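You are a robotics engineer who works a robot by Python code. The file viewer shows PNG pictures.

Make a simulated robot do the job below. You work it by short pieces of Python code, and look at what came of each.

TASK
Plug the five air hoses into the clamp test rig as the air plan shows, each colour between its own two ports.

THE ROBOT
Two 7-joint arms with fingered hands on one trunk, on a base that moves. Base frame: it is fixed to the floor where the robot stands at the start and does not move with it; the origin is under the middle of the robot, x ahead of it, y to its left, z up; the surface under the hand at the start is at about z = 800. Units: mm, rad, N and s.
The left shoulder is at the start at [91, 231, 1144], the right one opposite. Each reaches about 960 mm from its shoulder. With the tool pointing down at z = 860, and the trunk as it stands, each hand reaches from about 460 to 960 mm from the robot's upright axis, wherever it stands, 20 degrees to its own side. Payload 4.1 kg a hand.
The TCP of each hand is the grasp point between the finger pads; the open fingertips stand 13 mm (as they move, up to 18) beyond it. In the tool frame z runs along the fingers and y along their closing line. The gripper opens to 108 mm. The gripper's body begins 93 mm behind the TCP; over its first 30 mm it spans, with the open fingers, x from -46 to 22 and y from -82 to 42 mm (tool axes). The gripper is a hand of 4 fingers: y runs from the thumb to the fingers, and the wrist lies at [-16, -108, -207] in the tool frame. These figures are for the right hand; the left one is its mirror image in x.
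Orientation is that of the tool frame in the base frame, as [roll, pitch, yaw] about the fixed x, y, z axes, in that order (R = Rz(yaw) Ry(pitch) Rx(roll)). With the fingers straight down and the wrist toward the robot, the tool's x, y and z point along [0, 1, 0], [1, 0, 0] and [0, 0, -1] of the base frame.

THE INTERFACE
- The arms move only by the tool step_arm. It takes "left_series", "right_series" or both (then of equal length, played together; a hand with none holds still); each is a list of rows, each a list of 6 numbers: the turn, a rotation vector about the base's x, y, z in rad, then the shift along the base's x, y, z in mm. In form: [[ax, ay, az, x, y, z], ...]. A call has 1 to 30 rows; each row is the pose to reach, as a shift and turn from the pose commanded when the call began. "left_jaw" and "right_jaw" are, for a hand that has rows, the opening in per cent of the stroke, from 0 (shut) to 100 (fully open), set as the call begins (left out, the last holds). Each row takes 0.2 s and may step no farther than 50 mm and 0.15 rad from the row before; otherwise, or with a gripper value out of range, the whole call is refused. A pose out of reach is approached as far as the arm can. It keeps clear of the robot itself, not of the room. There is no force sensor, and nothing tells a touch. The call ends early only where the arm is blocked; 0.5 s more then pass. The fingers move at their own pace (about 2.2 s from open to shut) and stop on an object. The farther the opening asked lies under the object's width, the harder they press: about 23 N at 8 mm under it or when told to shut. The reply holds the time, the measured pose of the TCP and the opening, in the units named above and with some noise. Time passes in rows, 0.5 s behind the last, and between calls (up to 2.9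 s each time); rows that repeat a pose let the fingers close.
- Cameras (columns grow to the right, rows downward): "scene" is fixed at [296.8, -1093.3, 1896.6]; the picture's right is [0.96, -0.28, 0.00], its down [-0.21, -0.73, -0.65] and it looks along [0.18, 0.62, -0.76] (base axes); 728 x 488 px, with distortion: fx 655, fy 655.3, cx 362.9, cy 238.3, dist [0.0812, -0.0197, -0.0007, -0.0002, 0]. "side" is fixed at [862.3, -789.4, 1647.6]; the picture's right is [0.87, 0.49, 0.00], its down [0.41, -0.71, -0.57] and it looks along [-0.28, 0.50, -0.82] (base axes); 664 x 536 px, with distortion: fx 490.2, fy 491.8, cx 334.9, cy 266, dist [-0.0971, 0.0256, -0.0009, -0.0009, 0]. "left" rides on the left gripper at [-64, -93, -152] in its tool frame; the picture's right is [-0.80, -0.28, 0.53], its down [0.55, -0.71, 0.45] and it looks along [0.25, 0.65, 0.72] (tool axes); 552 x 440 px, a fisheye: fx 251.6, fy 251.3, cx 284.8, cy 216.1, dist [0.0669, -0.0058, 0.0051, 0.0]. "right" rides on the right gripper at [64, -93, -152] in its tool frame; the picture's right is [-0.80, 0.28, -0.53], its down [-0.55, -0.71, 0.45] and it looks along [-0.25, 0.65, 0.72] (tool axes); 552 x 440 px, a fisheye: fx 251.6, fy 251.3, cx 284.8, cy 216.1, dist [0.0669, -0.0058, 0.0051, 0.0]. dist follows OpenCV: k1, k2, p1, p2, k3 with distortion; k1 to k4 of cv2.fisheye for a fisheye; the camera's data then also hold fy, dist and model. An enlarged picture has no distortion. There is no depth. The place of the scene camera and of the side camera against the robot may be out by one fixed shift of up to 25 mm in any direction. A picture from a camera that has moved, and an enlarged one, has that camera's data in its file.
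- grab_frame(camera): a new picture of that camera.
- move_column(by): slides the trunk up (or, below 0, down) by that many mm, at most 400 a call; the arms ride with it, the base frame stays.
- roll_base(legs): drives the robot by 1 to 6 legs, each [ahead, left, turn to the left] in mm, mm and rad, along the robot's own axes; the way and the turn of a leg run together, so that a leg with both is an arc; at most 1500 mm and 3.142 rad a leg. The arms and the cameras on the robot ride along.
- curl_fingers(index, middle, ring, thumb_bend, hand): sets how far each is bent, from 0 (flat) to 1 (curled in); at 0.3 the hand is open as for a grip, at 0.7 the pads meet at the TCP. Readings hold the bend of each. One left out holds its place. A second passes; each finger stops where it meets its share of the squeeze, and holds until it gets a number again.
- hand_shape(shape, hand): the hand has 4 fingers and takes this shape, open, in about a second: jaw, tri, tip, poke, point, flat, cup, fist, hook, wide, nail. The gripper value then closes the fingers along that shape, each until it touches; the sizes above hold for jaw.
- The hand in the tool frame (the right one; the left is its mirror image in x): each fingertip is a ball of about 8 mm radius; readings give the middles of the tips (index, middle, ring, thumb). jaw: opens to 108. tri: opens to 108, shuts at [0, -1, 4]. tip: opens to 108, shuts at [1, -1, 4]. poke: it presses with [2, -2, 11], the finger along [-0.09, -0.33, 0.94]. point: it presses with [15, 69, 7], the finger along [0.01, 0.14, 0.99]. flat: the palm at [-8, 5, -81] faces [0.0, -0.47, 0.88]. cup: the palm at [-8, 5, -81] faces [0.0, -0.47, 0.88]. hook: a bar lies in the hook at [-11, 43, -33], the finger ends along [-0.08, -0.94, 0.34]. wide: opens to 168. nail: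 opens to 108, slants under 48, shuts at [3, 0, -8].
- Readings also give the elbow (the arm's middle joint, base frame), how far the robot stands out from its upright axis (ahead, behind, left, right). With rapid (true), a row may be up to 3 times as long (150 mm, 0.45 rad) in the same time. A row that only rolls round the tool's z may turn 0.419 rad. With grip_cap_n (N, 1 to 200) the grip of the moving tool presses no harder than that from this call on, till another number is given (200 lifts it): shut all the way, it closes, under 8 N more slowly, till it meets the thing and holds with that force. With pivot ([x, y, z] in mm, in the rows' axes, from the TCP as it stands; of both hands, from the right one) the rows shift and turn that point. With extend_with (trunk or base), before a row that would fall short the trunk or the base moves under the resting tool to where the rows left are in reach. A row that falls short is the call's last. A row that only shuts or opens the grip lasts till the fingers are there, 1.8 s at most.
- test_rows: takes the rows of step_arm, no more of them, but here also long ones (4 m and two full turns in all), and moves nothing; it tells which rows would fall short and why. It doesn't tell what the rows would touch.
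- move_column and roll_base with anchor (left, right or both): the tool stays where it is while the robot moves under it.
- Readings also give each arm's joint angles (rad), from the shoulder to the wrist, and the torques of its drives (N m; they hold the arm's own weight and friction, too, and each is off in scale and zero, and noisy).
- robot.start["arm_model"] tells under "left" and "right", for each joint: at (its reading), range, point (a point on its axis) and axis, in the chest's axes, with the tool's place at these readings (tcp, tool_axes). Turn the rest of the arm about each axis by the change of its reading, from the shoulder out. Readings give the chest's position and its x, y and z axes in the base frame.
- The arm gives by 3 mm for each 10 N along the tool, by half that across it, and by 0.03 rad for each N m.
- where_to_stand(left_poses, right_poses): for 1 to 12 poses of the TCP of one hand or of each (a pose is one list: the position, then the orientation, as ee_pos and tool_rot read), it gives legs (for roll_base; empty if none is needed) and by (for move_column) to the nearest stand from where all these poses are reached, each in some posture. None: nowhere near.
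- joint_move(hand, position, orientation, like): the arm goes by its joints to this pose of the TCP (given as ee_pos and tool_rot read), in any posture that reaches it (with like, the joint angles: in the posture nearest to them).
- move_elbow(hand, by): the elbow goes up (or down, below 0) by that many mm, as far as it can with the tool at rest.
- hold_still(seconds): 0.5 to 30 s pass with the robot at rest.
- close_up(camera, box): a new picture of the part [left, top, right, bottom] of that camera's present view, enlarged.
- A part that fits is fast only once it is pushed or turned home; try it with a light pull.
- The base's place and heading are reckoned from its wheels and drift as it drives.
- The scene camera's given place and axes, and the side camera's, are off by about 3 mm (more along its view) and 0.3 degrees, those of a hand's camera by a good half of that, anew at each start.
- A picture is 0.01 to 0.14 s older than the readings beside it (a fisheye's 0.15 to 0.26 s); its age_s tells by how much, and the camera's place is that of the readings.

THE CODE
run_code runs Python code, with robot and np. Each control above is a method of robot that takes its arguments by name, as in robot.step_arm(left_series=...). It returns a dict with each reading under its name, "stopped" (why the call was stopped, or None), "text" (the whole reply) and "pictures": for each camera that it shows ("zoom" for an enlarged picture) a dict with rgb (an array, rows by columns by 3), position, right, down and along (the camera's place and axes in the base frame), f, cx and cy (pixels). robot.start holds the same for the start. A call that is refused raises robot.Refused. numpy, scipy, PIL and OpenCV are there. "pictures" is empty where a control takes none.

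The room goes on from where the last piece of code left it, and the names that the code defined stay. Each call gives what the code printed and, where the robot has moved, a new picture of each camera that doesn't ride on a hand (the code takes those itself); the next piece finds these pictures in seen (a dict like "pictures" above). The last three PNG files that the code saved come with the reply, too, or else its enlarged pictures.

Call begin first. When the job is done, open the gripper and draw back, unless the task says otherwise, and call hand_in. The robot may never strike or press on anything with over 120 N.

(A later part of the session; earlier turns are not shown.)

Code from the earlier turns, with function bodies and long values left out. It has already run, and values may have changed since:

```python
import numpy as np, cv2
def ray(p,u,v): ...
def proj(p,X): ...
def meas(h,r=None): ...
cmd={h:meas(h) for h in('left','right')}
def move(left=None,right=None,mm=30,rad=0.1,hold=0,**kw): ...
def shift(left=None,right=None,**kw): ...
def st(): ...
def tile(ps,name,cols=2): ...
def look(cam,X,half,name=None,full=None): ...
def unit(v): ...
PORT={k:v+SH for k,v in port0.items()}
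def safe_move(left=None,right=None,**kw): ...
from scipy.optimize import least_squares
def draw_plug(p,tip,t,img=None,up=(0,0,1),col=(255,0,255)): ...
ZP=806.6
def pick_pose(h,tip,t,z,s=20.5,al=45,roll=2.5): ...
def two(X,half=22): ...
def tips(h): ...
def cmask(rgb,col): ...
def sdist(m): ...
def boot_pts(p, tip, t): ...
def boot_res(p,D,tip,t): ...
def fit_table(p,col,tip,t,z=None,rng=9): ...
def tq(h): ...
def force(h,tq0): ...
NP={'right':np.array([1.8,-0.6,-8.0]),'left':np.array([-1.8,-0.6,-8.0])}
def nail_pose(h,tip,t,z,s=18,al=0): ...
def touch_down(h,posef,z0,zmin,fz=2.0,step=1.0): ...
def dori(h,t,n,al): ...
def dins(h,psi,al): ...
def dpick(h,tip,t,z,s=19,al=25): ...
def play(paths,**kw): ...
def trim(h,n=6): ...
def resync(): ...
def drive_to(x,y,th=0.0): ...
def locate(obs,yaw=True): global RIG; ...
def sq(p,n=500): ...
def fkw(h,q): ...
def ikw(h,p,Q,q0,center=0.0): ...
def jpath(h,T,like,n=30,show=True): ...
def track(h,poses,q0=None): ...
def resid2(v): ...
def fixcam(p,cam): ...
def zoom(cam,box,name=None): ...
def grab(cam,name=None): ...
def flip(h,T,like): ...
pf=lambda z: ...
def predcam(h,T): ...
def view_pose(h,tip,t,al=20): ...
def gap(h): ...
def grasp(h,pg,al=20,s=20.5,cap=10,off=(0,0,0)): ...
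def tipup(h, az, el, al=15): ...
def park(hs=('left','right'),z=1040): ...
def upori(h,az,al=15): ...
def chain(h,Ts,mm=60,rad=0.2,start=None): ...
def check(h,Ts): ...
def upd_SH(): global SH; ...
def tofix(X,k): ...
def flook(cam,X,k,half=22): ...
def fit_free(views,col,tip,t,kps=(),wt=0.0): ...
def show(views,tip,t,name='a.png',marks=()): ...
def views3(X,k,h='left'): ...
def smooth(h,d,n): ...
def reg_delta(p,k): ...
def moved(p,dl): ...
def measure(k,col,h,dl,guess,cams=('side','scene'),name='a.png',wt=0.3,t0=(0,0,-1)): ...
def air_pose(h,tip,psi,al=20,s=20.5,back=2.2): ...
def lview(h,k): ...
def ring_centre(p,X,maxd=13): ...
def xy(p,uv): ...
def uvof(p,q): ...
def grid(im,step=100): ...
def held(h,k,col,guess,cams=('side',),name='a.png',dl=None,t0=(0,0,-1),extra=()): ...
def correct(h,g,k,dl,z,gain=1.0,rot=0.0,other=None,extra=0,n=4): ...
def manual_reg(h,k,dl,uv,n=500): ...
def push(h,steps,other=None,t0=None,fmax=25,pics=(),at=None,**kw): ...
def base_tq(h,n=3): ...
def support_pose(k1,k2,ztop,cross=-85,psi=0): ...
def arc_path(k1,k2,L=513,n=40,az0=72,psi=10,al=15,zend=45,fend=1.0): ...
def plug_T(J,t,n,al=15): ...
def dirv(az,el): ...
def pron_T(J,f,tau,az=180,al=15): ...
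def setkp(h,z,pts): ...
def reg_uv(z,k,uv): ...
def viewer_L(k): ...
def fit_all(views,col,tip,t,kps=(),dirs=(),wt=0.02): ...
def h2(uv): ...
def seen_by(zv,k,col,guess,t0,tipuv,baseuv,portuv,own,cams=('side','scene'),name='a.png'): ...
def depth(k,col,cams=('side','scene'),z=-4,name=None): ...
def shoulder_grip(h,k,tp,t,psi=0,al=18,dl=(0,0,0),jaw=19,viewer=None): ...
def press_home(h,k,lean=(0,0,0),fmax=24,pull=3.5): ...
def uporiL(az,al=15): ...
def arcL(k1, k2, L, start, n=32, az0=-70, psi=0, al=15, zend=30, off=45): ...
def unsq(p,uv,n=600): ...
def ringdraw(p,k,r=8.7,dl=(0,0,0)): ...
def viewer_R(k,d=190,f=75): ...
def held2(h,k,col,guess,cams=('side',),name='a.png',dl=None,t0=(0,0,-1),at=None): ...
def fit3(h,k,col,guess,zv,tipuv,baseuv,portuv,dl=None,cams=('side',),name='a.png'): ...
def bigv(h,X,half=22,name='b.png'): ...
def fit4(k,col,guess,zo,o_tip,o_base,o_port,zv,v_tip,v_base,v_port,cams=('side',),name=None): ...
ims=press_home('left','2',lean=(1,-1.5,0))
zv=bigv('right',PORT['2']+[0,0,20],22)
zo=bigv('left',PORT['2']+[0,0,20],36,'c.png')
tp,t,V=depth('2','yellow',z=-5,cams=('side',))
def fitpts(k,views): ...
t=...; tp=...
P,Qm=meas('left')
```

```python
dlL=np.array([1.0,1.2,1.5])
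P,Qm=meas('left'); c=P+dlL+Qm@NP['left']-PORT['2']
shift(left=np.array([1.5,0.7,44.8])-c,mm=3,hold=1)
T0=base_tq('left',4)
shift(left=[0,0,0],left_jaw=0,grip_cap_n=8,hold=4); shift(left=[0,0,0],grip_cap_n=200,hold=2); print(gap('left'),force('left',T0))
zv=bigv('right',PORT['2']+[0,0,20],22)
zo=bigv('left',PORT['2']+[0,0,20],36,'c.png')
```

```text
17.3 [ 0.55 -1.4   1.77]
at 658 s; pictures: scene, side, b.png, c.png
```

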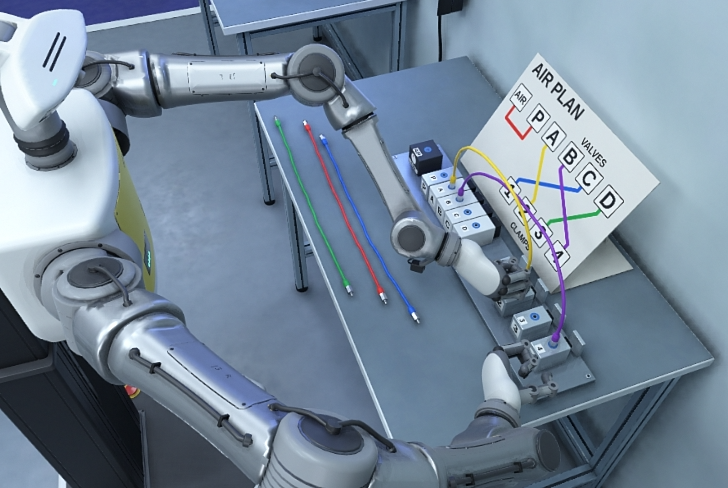

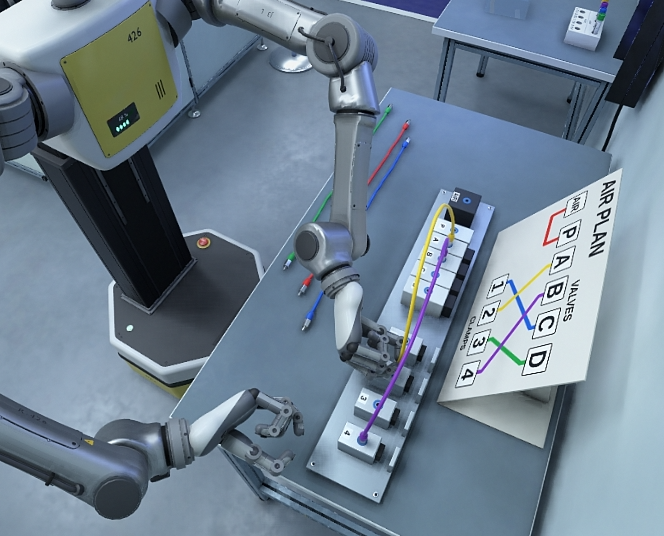

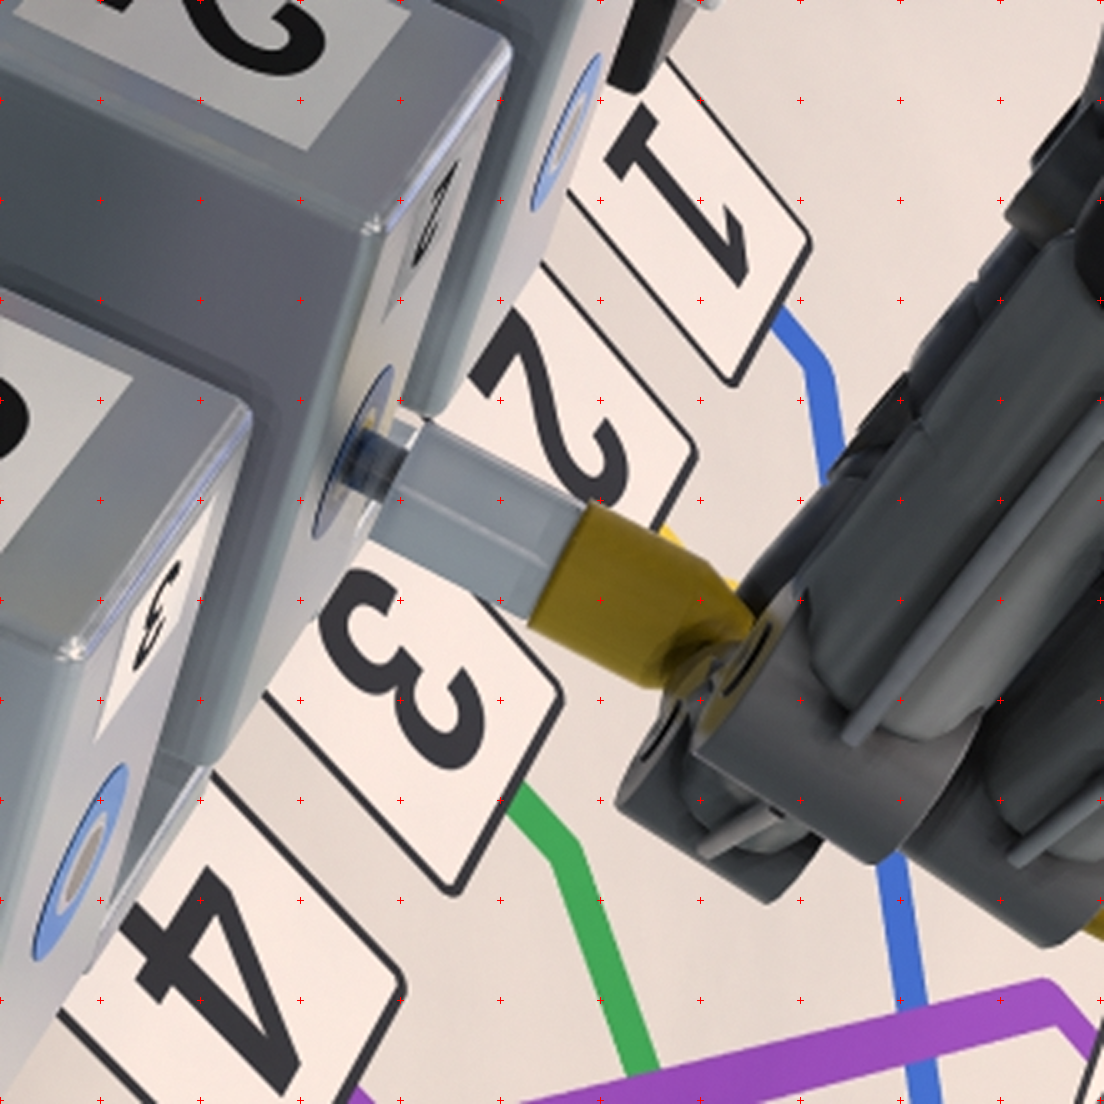

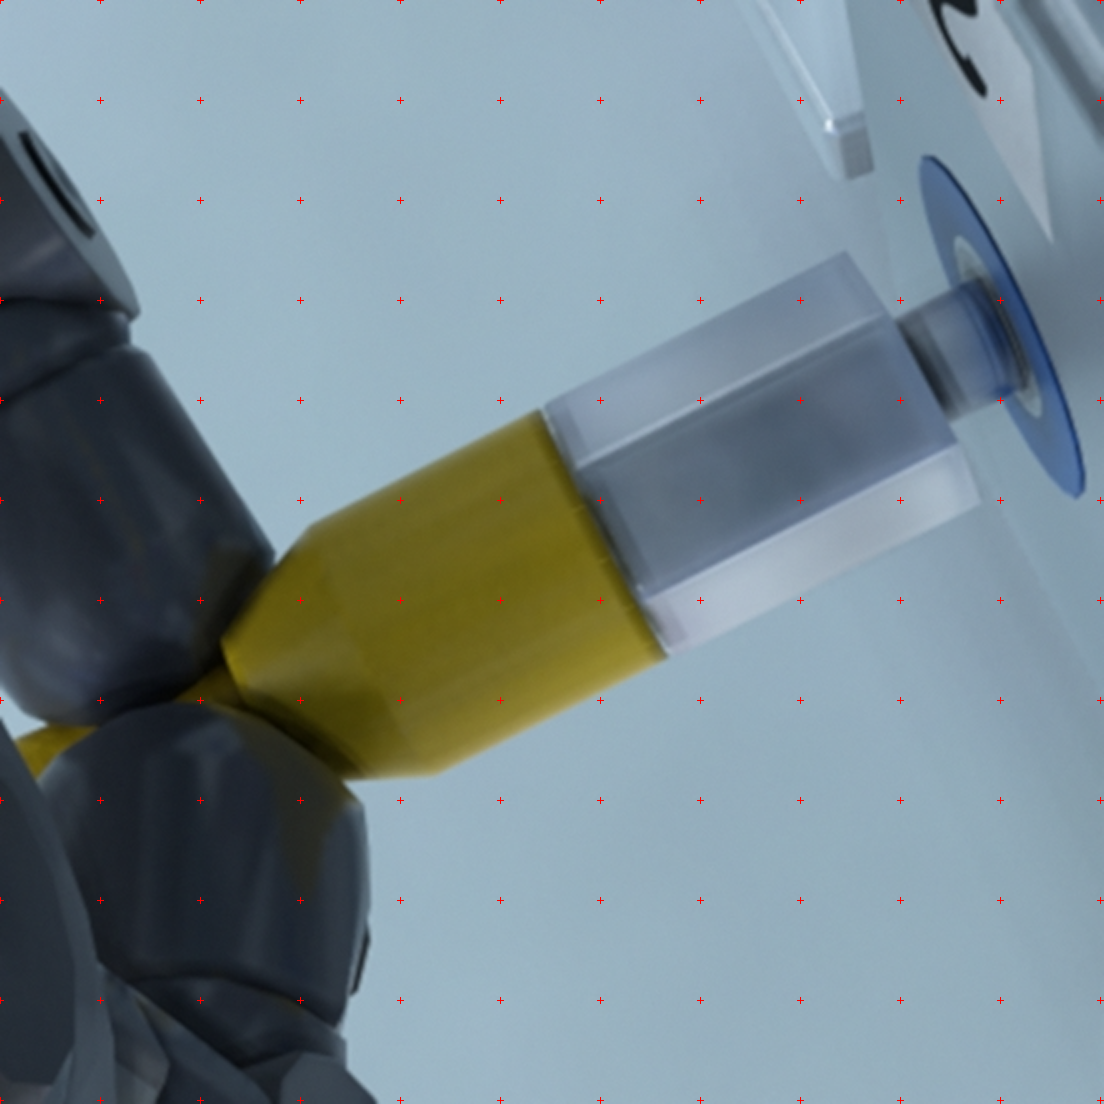

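```python
shift(left=[-2.4,-2.0,0]); print(force('left',T0))
ims=[sq(look('left',PORT['2']+[0,0,20],36))]
for i in range(8):
    shift(left=[0,0,-2.5]); F=force('left',T0); print(i,F.round(1),gap('left'))
    if i in(2,4) or F[2]>19: ims.append(sq(look('left',PORT['2']+[0,0,20],36)))
    if F[2]>19: break
ims.append(sq(look('right',PORT['2']+[0,0,20],22)))
tile(ims,'a.png',3)
```

```text
[ 2.   -1.4   0.76]
0 [-0.8  0.5  5. ] 17.6
1 [-0.7  0.5  8.7] 17.6
2 [ 3.2 -2.1 10.6] 17.6
3 [ 0.7 -1.6  9.7] 18.4
4 [-0.9 -0.6 11.7] 17.9
5 [-1.  -0.3 14.1] 17.9
6 [-3.5  0.5 18.7] 17.9
7 [-2.2 -2.7  6.5] 18.5
at 664 s; pictures: scene, side, a.png
```

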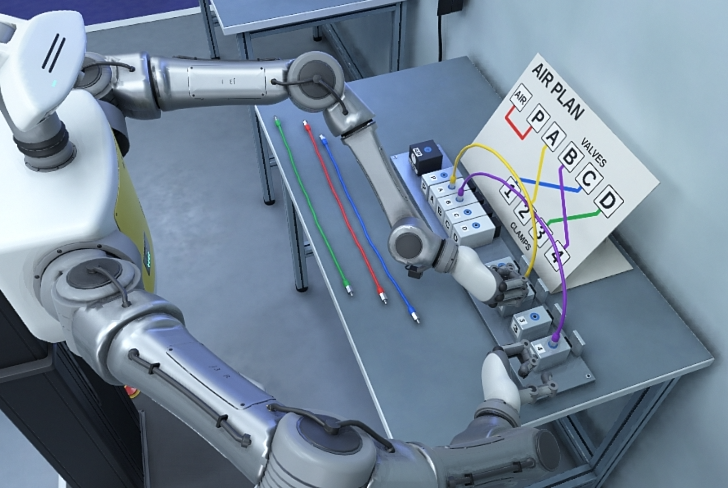

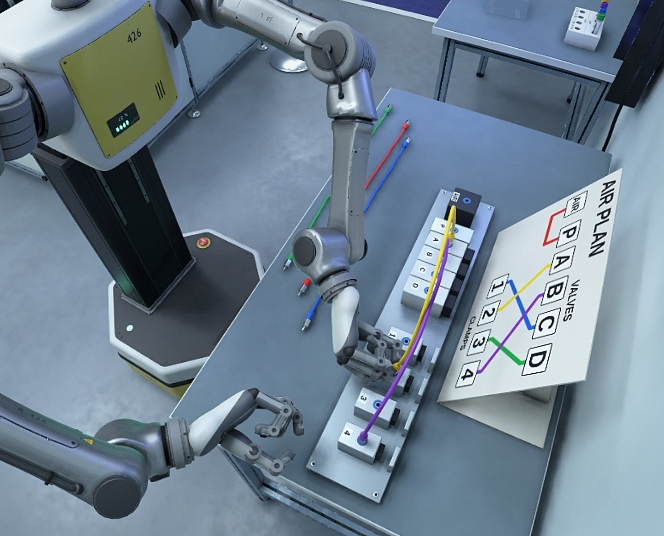

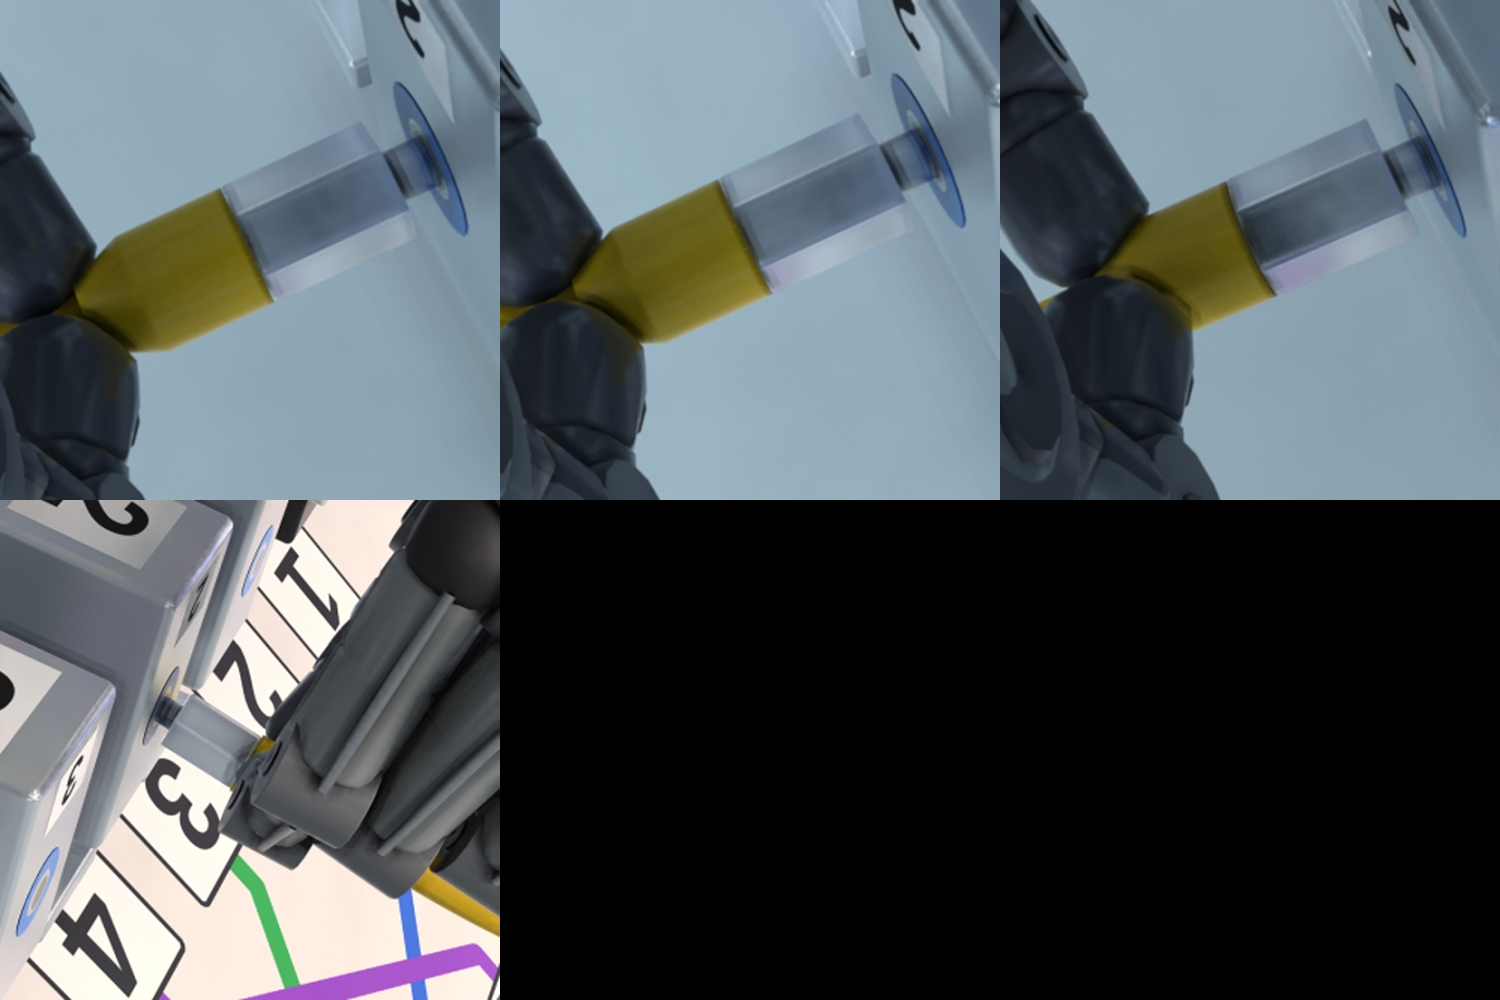

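```python
shift(left=[0,0,4],mm=3); shift(left=[0,0,0],left_jaw=20,hold=3)
shift(left=[4,2,16],mm=5,hold=1); st()
zv=bigv('right',PORT['2']+[0,0,20],22)
zo=bigv('left',PORT['2']+[0,0,22],36,'c.png')
zs=flook('side',PORT['2']+[0,0,40],'2',20)
im=zs['rgb'].copy()
P,Qm=meas('left')
for q in tips('left')[[0,3]]:
    X=P+dlL+Qm@q; u,v=proj(zs,X); sc=zs['f']/np.linalg.norm(X-zs['position']); cv2.circle(im,(int(u),int(v)),int(8*sc),(255,0,0),1)
u,v=proj(zs,PORT['2']+[0,0,39]); cv2.drawMarker(im,(int(u),int(v)),(0,255,0),cv2.MARKER_CROSS,14,1)
tile([sq(im,800)],'a.png',1)
```

```text
left [ 788.9 -475.4  905.3] err [-1.1   0.61 -0.53] rot err deg [-0.04 -0.08  0.04] w 22.7 q [1.621, 0.251, -2.087, 1.248, -0.279, -0.693, 1.117] elb [481.2, -112.0, 1166.7]
right [ 715.2 -668.8  934. ] err [-0.25  1.13 -1.2 ] rot err deg [-0.34  0.17 -0.02] w 21.9 q [1.496, 1.375, -2.049, 1.464, -2.29, -0.702, 2.541] elb [302.0, -850.5, 1239.9]
base [7.5, -300.2, -0.006] chest [12.3, -299.7, 1153.0] t 668.2
at 668 s; pictures: scene, side, b.png, c.png, a.png
```

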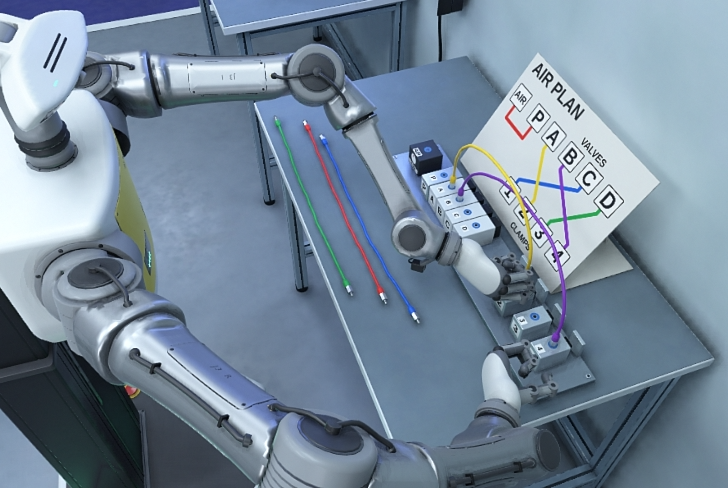

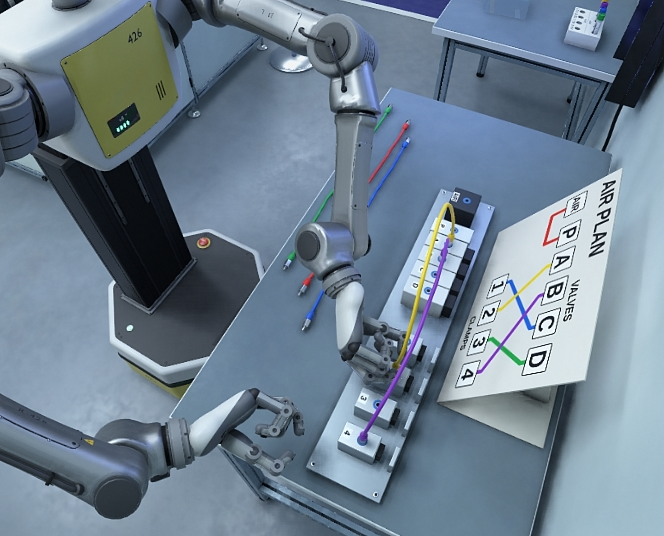

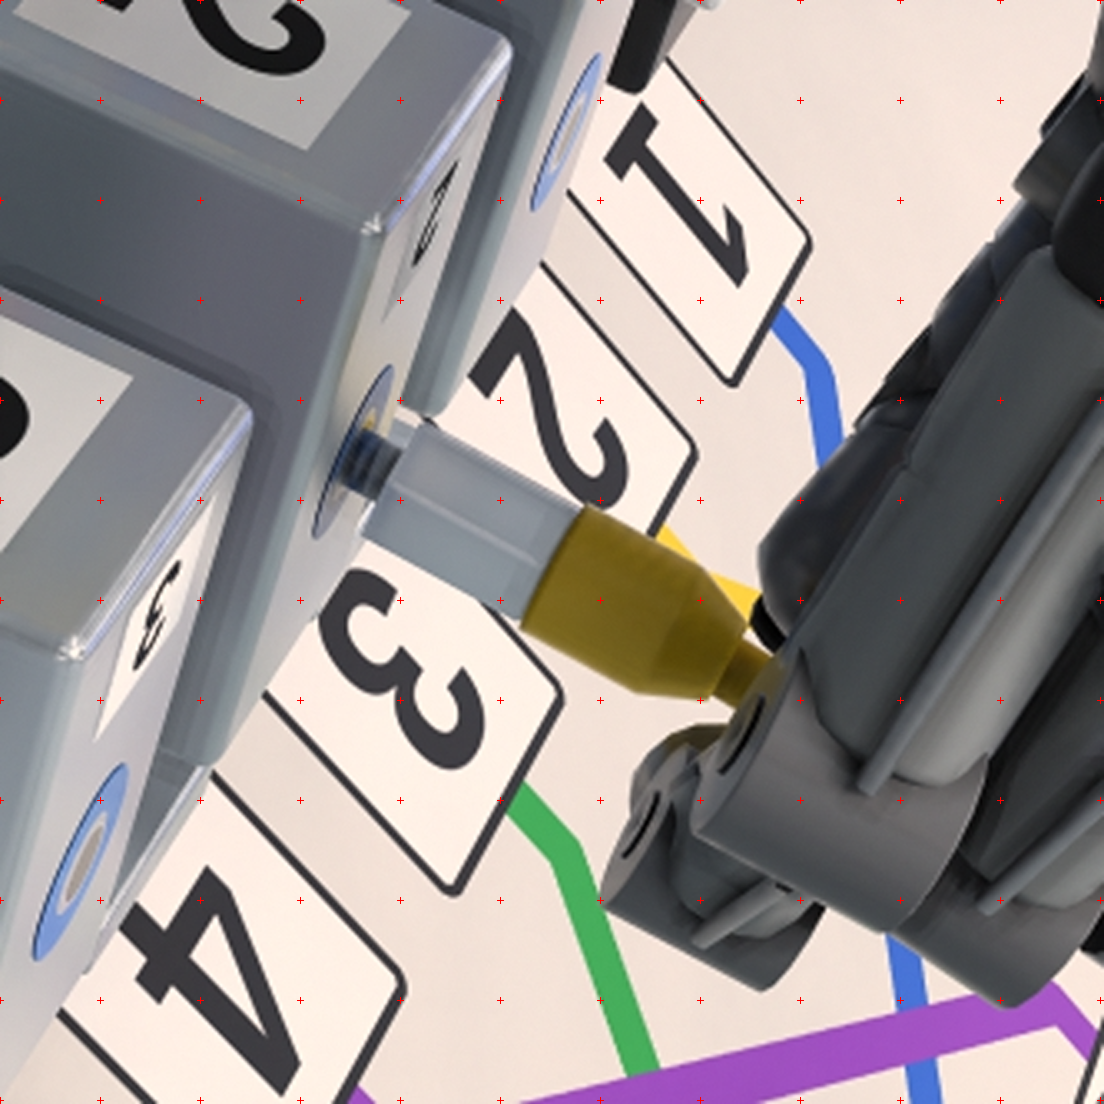

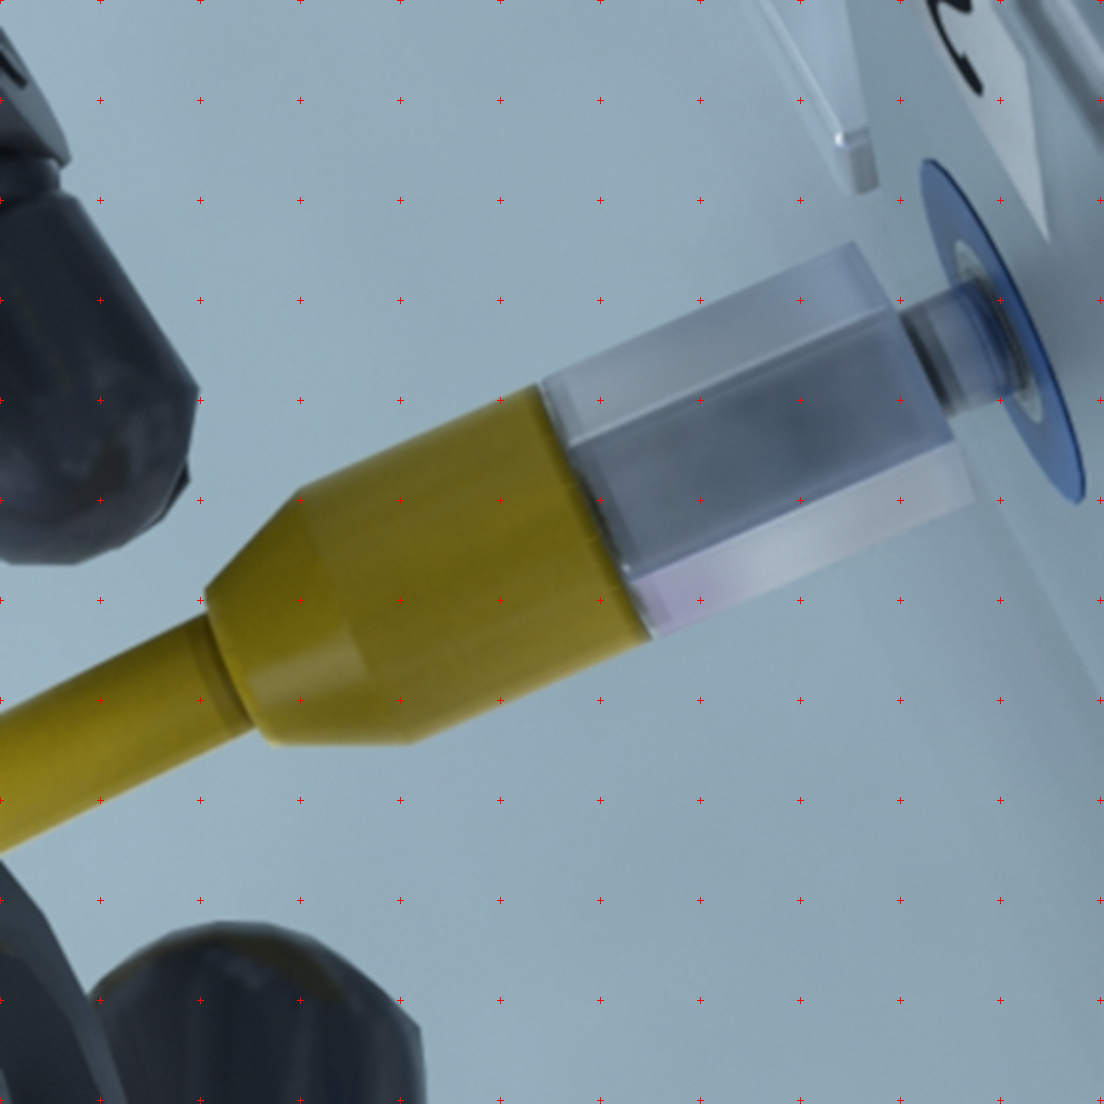

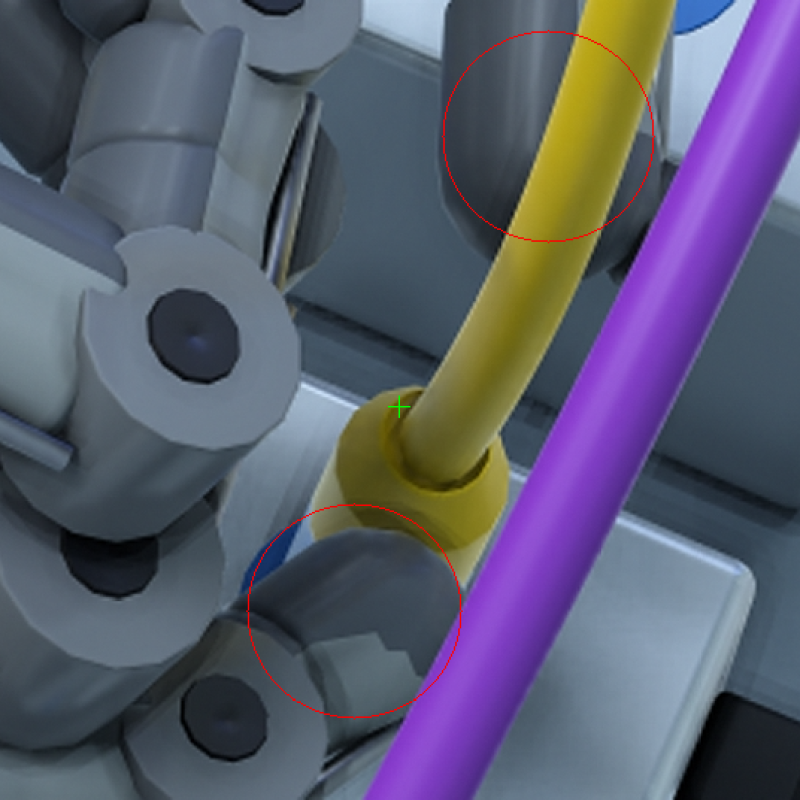

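```python
shift(left=[2.7,0,0.5],hold=1)
T0=base_tq('left',4)
shift(left=[0,0,0],left_jaw=0,grip_cap_n=8,hold=4); shift(left=[0,0,0],grip_cap_n=200,left_jaw=0,hold=2); print(gap('left'),force('left',T0),tips('left')[[0,3]])
def tri3(k,h='left',v='right',name='a.png'):
    tile([sq(look(h,PORT[k]+[0,0,22],36),600),sq(look(v,PORT[k]+[0,0,20],22),600),sq(flook('side',PORT[k]+[0,0,40],k,20),600)],name,3)
tri3('2',name='b.png')
shift(left=[-4.2,0.8,0],mm=2,hold=1); print(gap('left'),force('left',T0),tips('left')[[0,3]])
tri3('2')
```

```text
18.0 [-1.42 -0.06  0.96] [[-2.4  8.4 -6.9]
 [-1.8 -9.6 -9. ]]
18.0 [ 1.42 -0.36  1.2 ] [[-2.4  8.4 -6.9]
 [-1.8 -9.6 -9. ]]
at 675 s; pictures: scene, side, b.png, a.png
```

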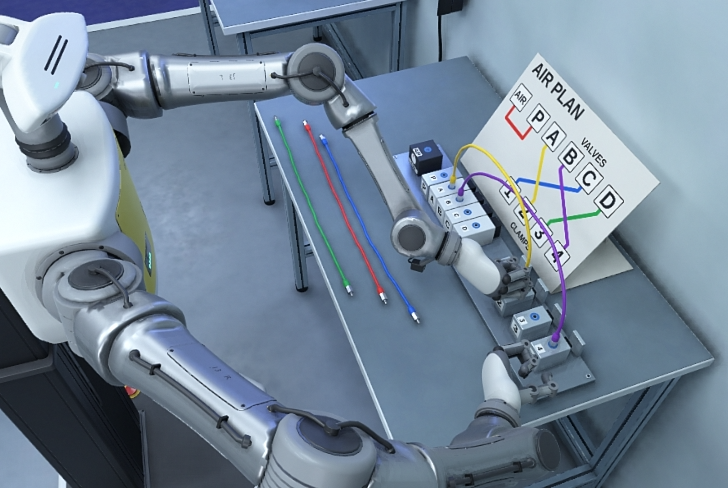

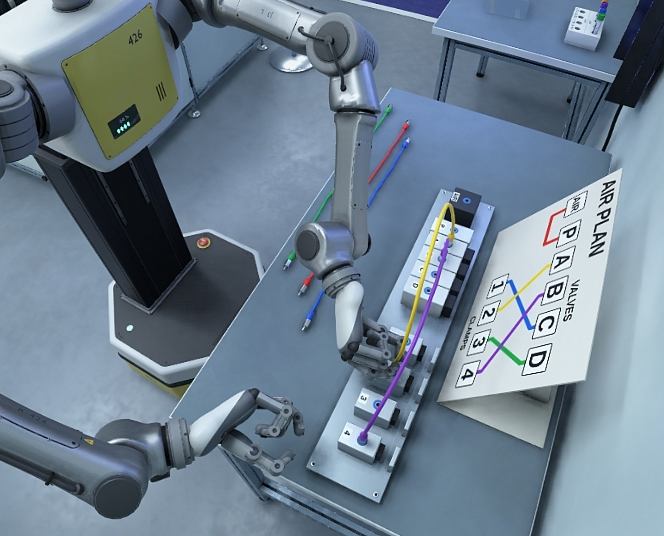

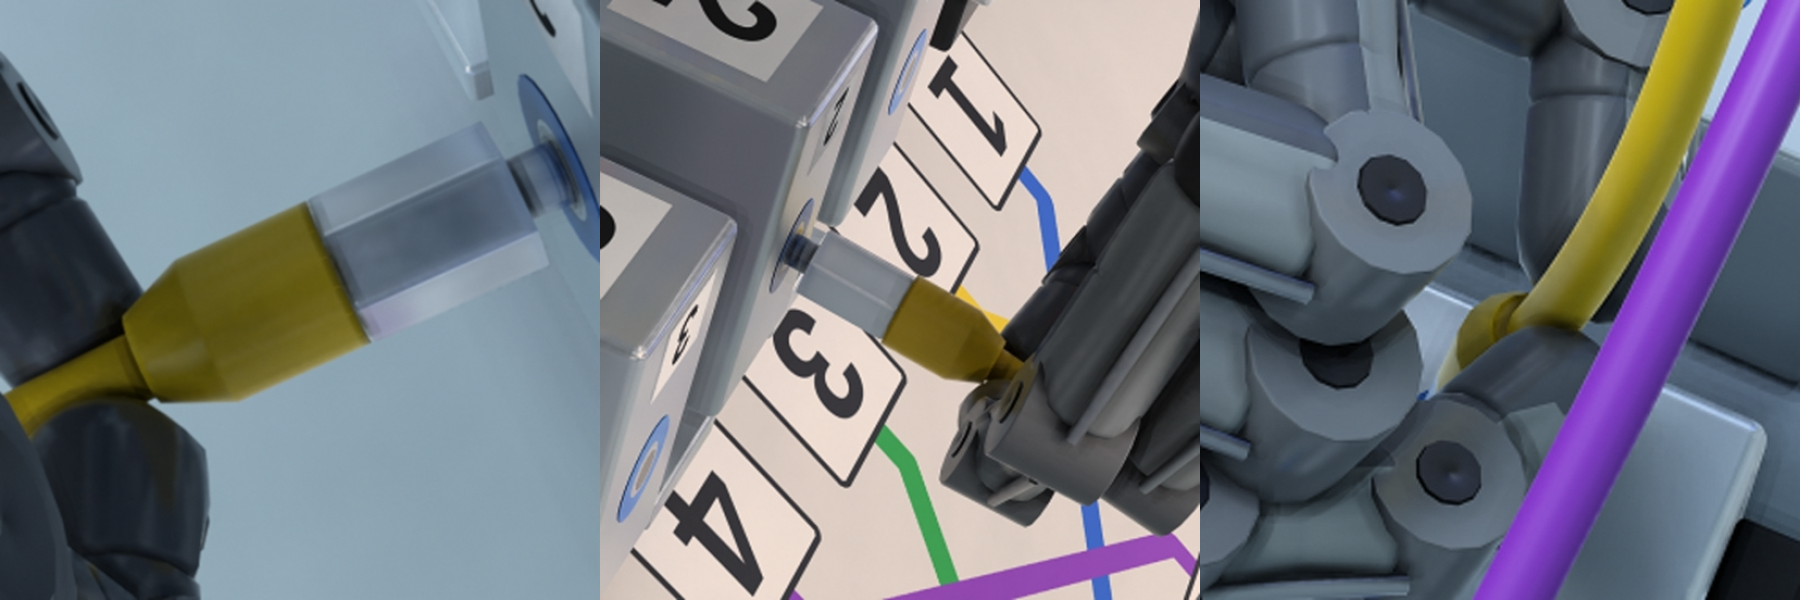

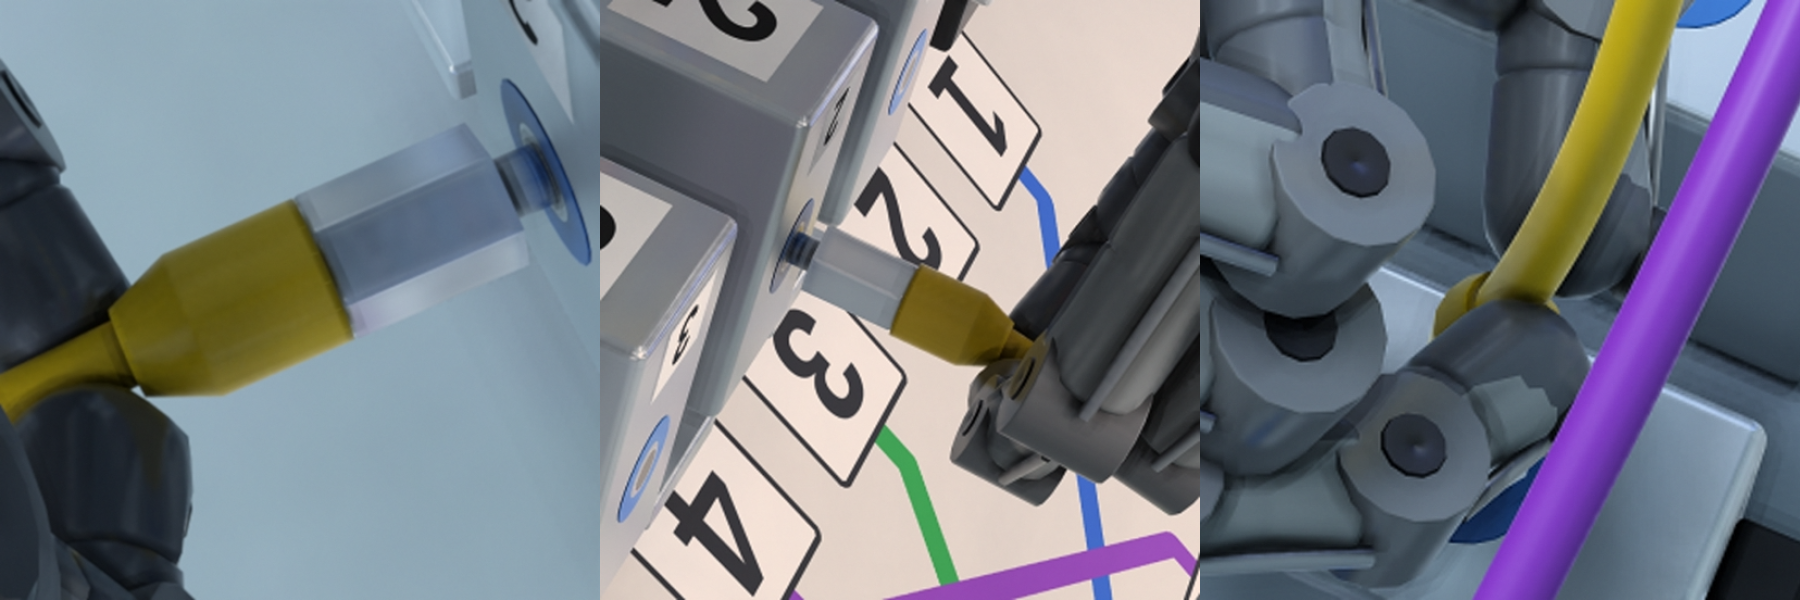

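```python
ims=[]
for i in range(9):
    shift(left=[0,0,-2.2]); F=force('left',T0); print(i,F.round(1),gap('left'),tips('left')[[0,3]].ravel())
    if i in(1,3,5) or F[2]>20: ims.append(sq(look('left',PORT['2']+[0,0,20],36)))
    if F[2]>20: break
ims.append(sq(look('left',PORT['2']+[0,0,20],36)));ims.append(sq(look('right',PORT['2']+[0,0,20],22)))
tile(ims,'a.png',3)
```

```text
0 [1.  0.1 4.9] 18.0 [-2.4  8.4 -6.9 -1.8 -9.6 -9. ]
1 [ 0.9 -1.   7.5] 18.0 [-2.4  8.4 -6.9 -1.8 -9.6 -9. ]
2 [-1.1  0.6 11.9] 18.0 [-2.4  8.4 -6.9 -1.8 -9.6 -9. ]
3 [ 4.5 -3.5  7.1] 18.0 [-2.4  8.4 -6.9 -1.8 -9.6 -9. ]
4 [ 3.4 -3.2  9.2] 18.0 [-2.4  8.4 -6.9 -1.8 -9.6 -9. ]
5 [ 4.2 -3.4 13.8] 18.0 [-2.4  8.4 -6.9 -1.8 -9.6 -9. ]
6 [ 4.7 -3.7 16.8] 18.0 [-2.4  8.4 -6.9 -1.8 -9.6 -9. ]
7 [ 5.8 -2.4 20.1] 18.0 [-2.4  8.4 -6.9 -1.8 -9.6 -9. ]
at 681 s; pictures: scene, side, a.png
```

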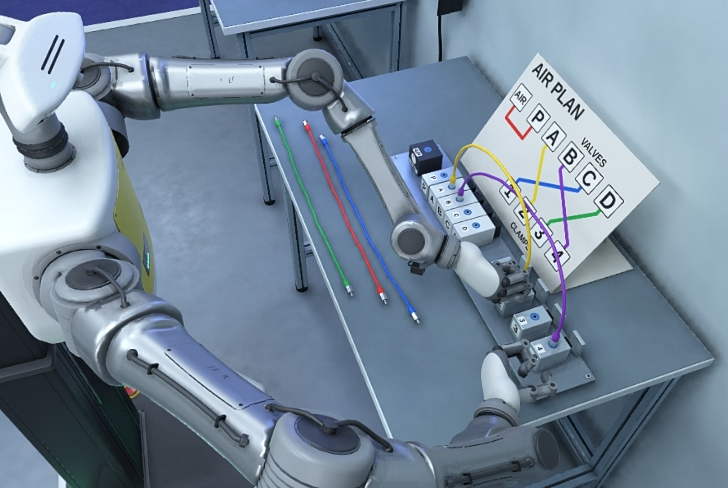

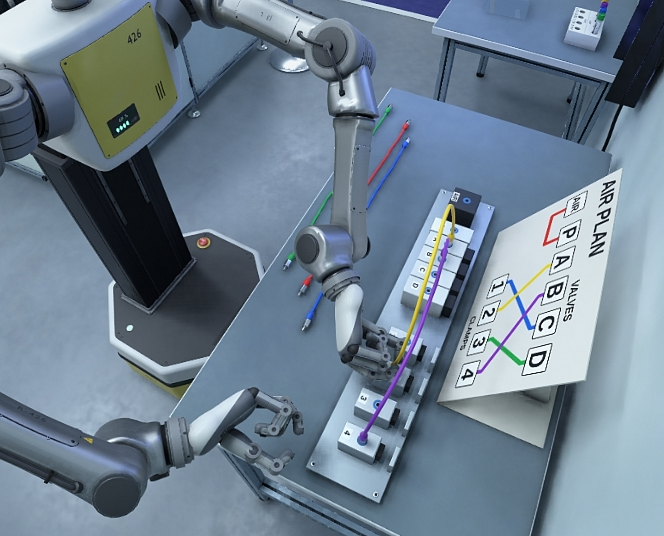

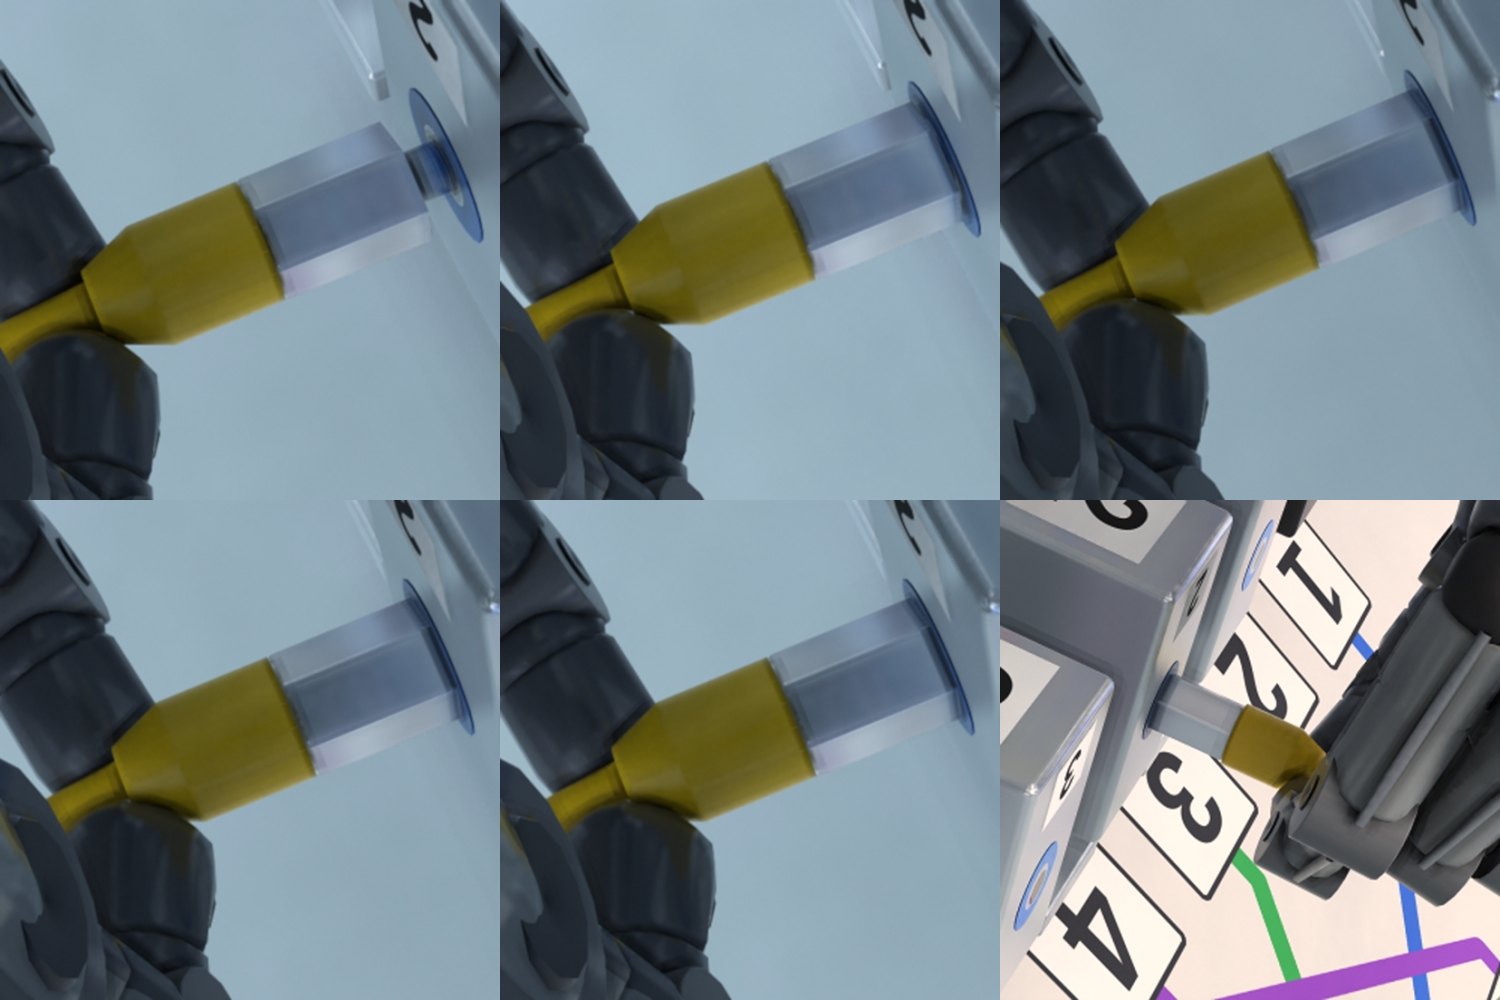

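```python
def pull_release(h,k,T0,F,pull=3.0):
    shift(**{h:[0,0,max(0,F[2]-5)*0.55]},mm=3); out=[]
    for i in range(10):
        F=force(h,T0); out.append(float(round(F[2],1)))
        if F[2]<-pull+1.5: break
        shift(**{h:[0,0,1.1]})
    print('pull',out); ims=[sq(look(h,PORT[k]+[0,0,20],36),400)]
    shift(**{h:[0,0,-12]},mm=3,hold=1); print('again',force(h,T0).round(1)); shift(**{h:[0,0,9]},mm=3)
    shift(**{h:[0,0,0],h+'_jaw':19},hold=3); ims.append(sq(look(h,PORT[k]+[0,0,20],36),400))
    return ims
ims=pull_release('left','2',T0,F)
nL=unit([cmd['left'][1][0,2],cmd['left'][1][1,2],0])
shift(left=-nL*55,mm=8); shift(left=[0,0,-18],mm=8,hold=1)
ims.append(sq(look('left',PORT['2']+[0,0,5],22),400))
tile(ims,'a.png',3); tp,t,V=depth('2','yellow',z=-9)
```

```text
pull [7.4, 4.9, 5.2, -0.7, 2.6, 0.2, -3.0]
again [ 1.7 -1.8 11.9]
tip z -9.6 tilt [ 3.4 -0.1] res 0.28
at 696 s; pictures: scene, side, a.png
```

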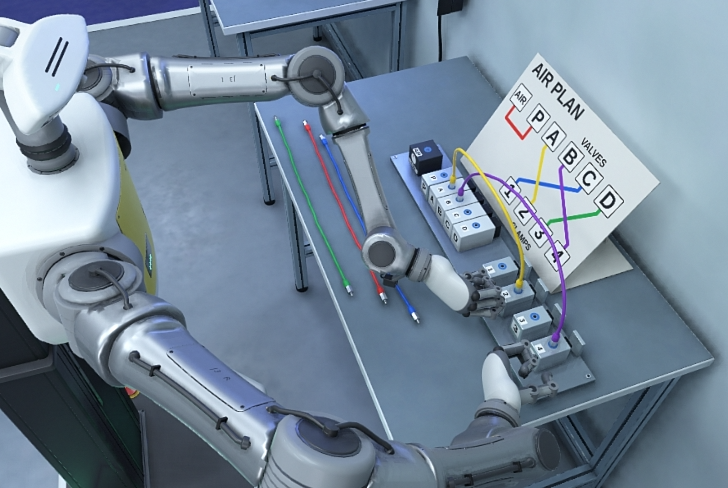

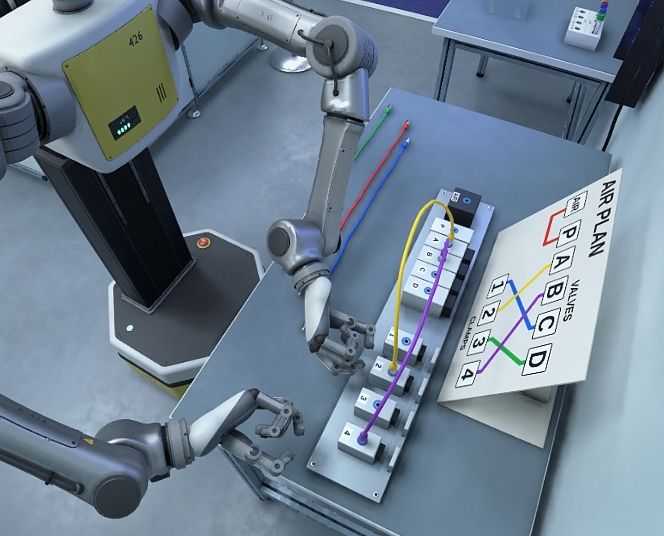

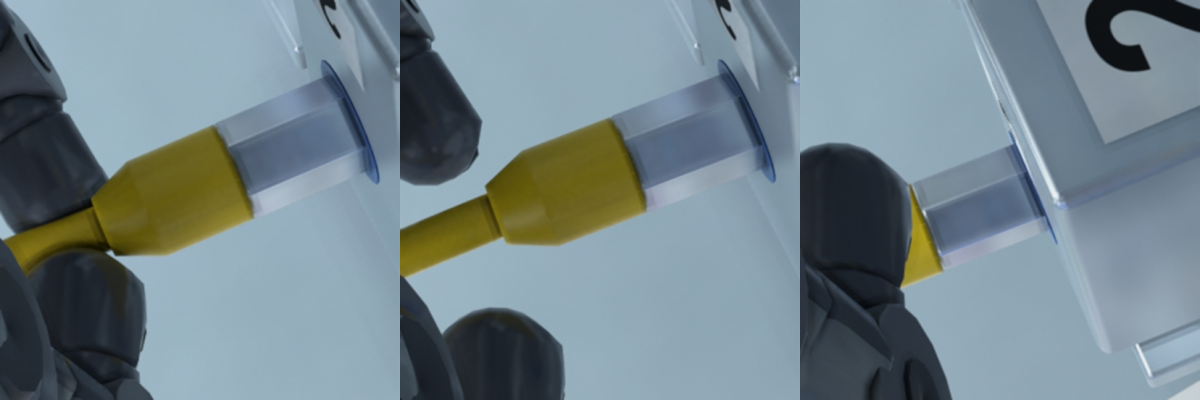

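```python
shift(left=[-40,0,60],mm=15)
safe_move(right=(np.array([630,-770,1010.]),dins('right',5,25)),mm=30)
tipB=np.array([585,-455,ZP]); tB=unit([0.05,-1,0])
Tv=view_pose('left',tipB,tB,al=19)
Tm=(Tv[0]+[20,0,90],Tv[1])
check('left',[Tm,Tv,dpick('left',tipB,tB,807,s=20.5,al=19)])
```

```text
[ 592. -382.  940.] [ 1.33  0.6  -1.36  2.11  0.67 -1.42  2.01] 0.0 0.41
[ 572. -382.  850.] [ 1.19  0.55 -1.48  2.07  0.46 -1.37  2.07] 0.0 0.44
[ 585. -435.  799.] [ 1.16  0.39 -1.53  1.85  0.4  -1.31  2.07] 0.0 0.66
9 every row is in reach
at 699 s; pictures: scene, side
```

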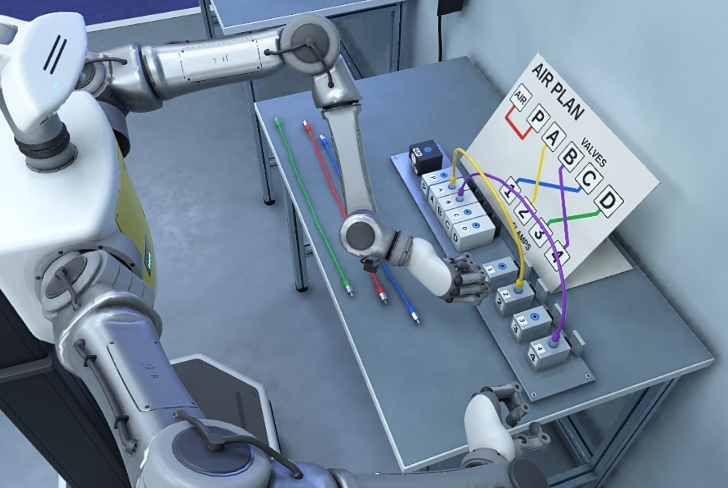

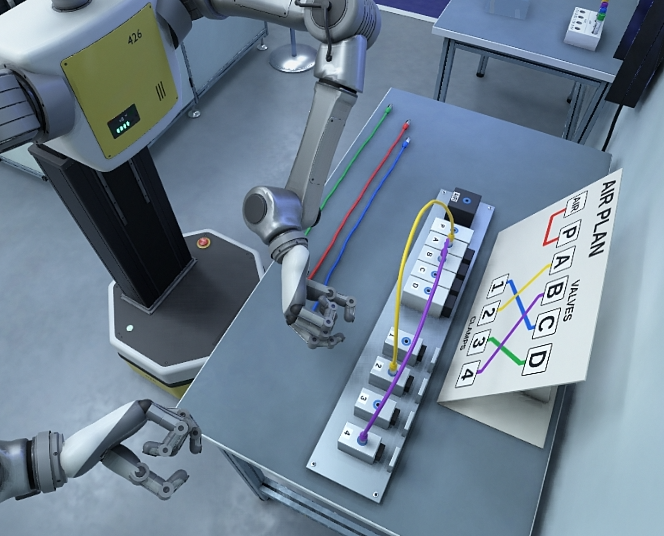

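```python
shift(left=[-40,20,10],mm=20,left_jaw=21)
move(left=Tm,mm=30,rad=0.1); move(left=Tv,mm=20,hold=2); st()
full=grab('left'); z=look('left',tipB-tB*25,45,full=full)
pg=fit_table(z,'blue',tipB,tB); print(pg)
tile([sq(full,600),sq(draw_plug(z,*pg[:2]),600)],'a.png')
```

```text
left [ 571.1 -382.2  850.2] err [-0.86  0.26  0.35] rot err deg [ 0.2   0.1  -0.19] w 23.1 q [1.187, 0.552, -1.473, 2.084, 0.459, -1.391, 2.059] elb [452.2, 36.5, 1053.4]
right [ 628.4 -768.5 1009.2] err [-1.6  1.5 -0.8] rot err deg [-0.13 -0.46  0.16] w 21.9 q [2.082, 1.632, -2.559, 1.58, -2.663, -0.796, 3.018] elb [198.8, -872.8, 1318.7]
base [7.5, -300.2, -0.006] chest [11.1, -300.1, 1151.7] t 706.5
(array([ 584.04, -461.67,  806.6 ]), array([ 0.04, -1.  ,  0.  ]), 0.3845597728946558)
at 707 s; pictures: scene, side, a.png
```

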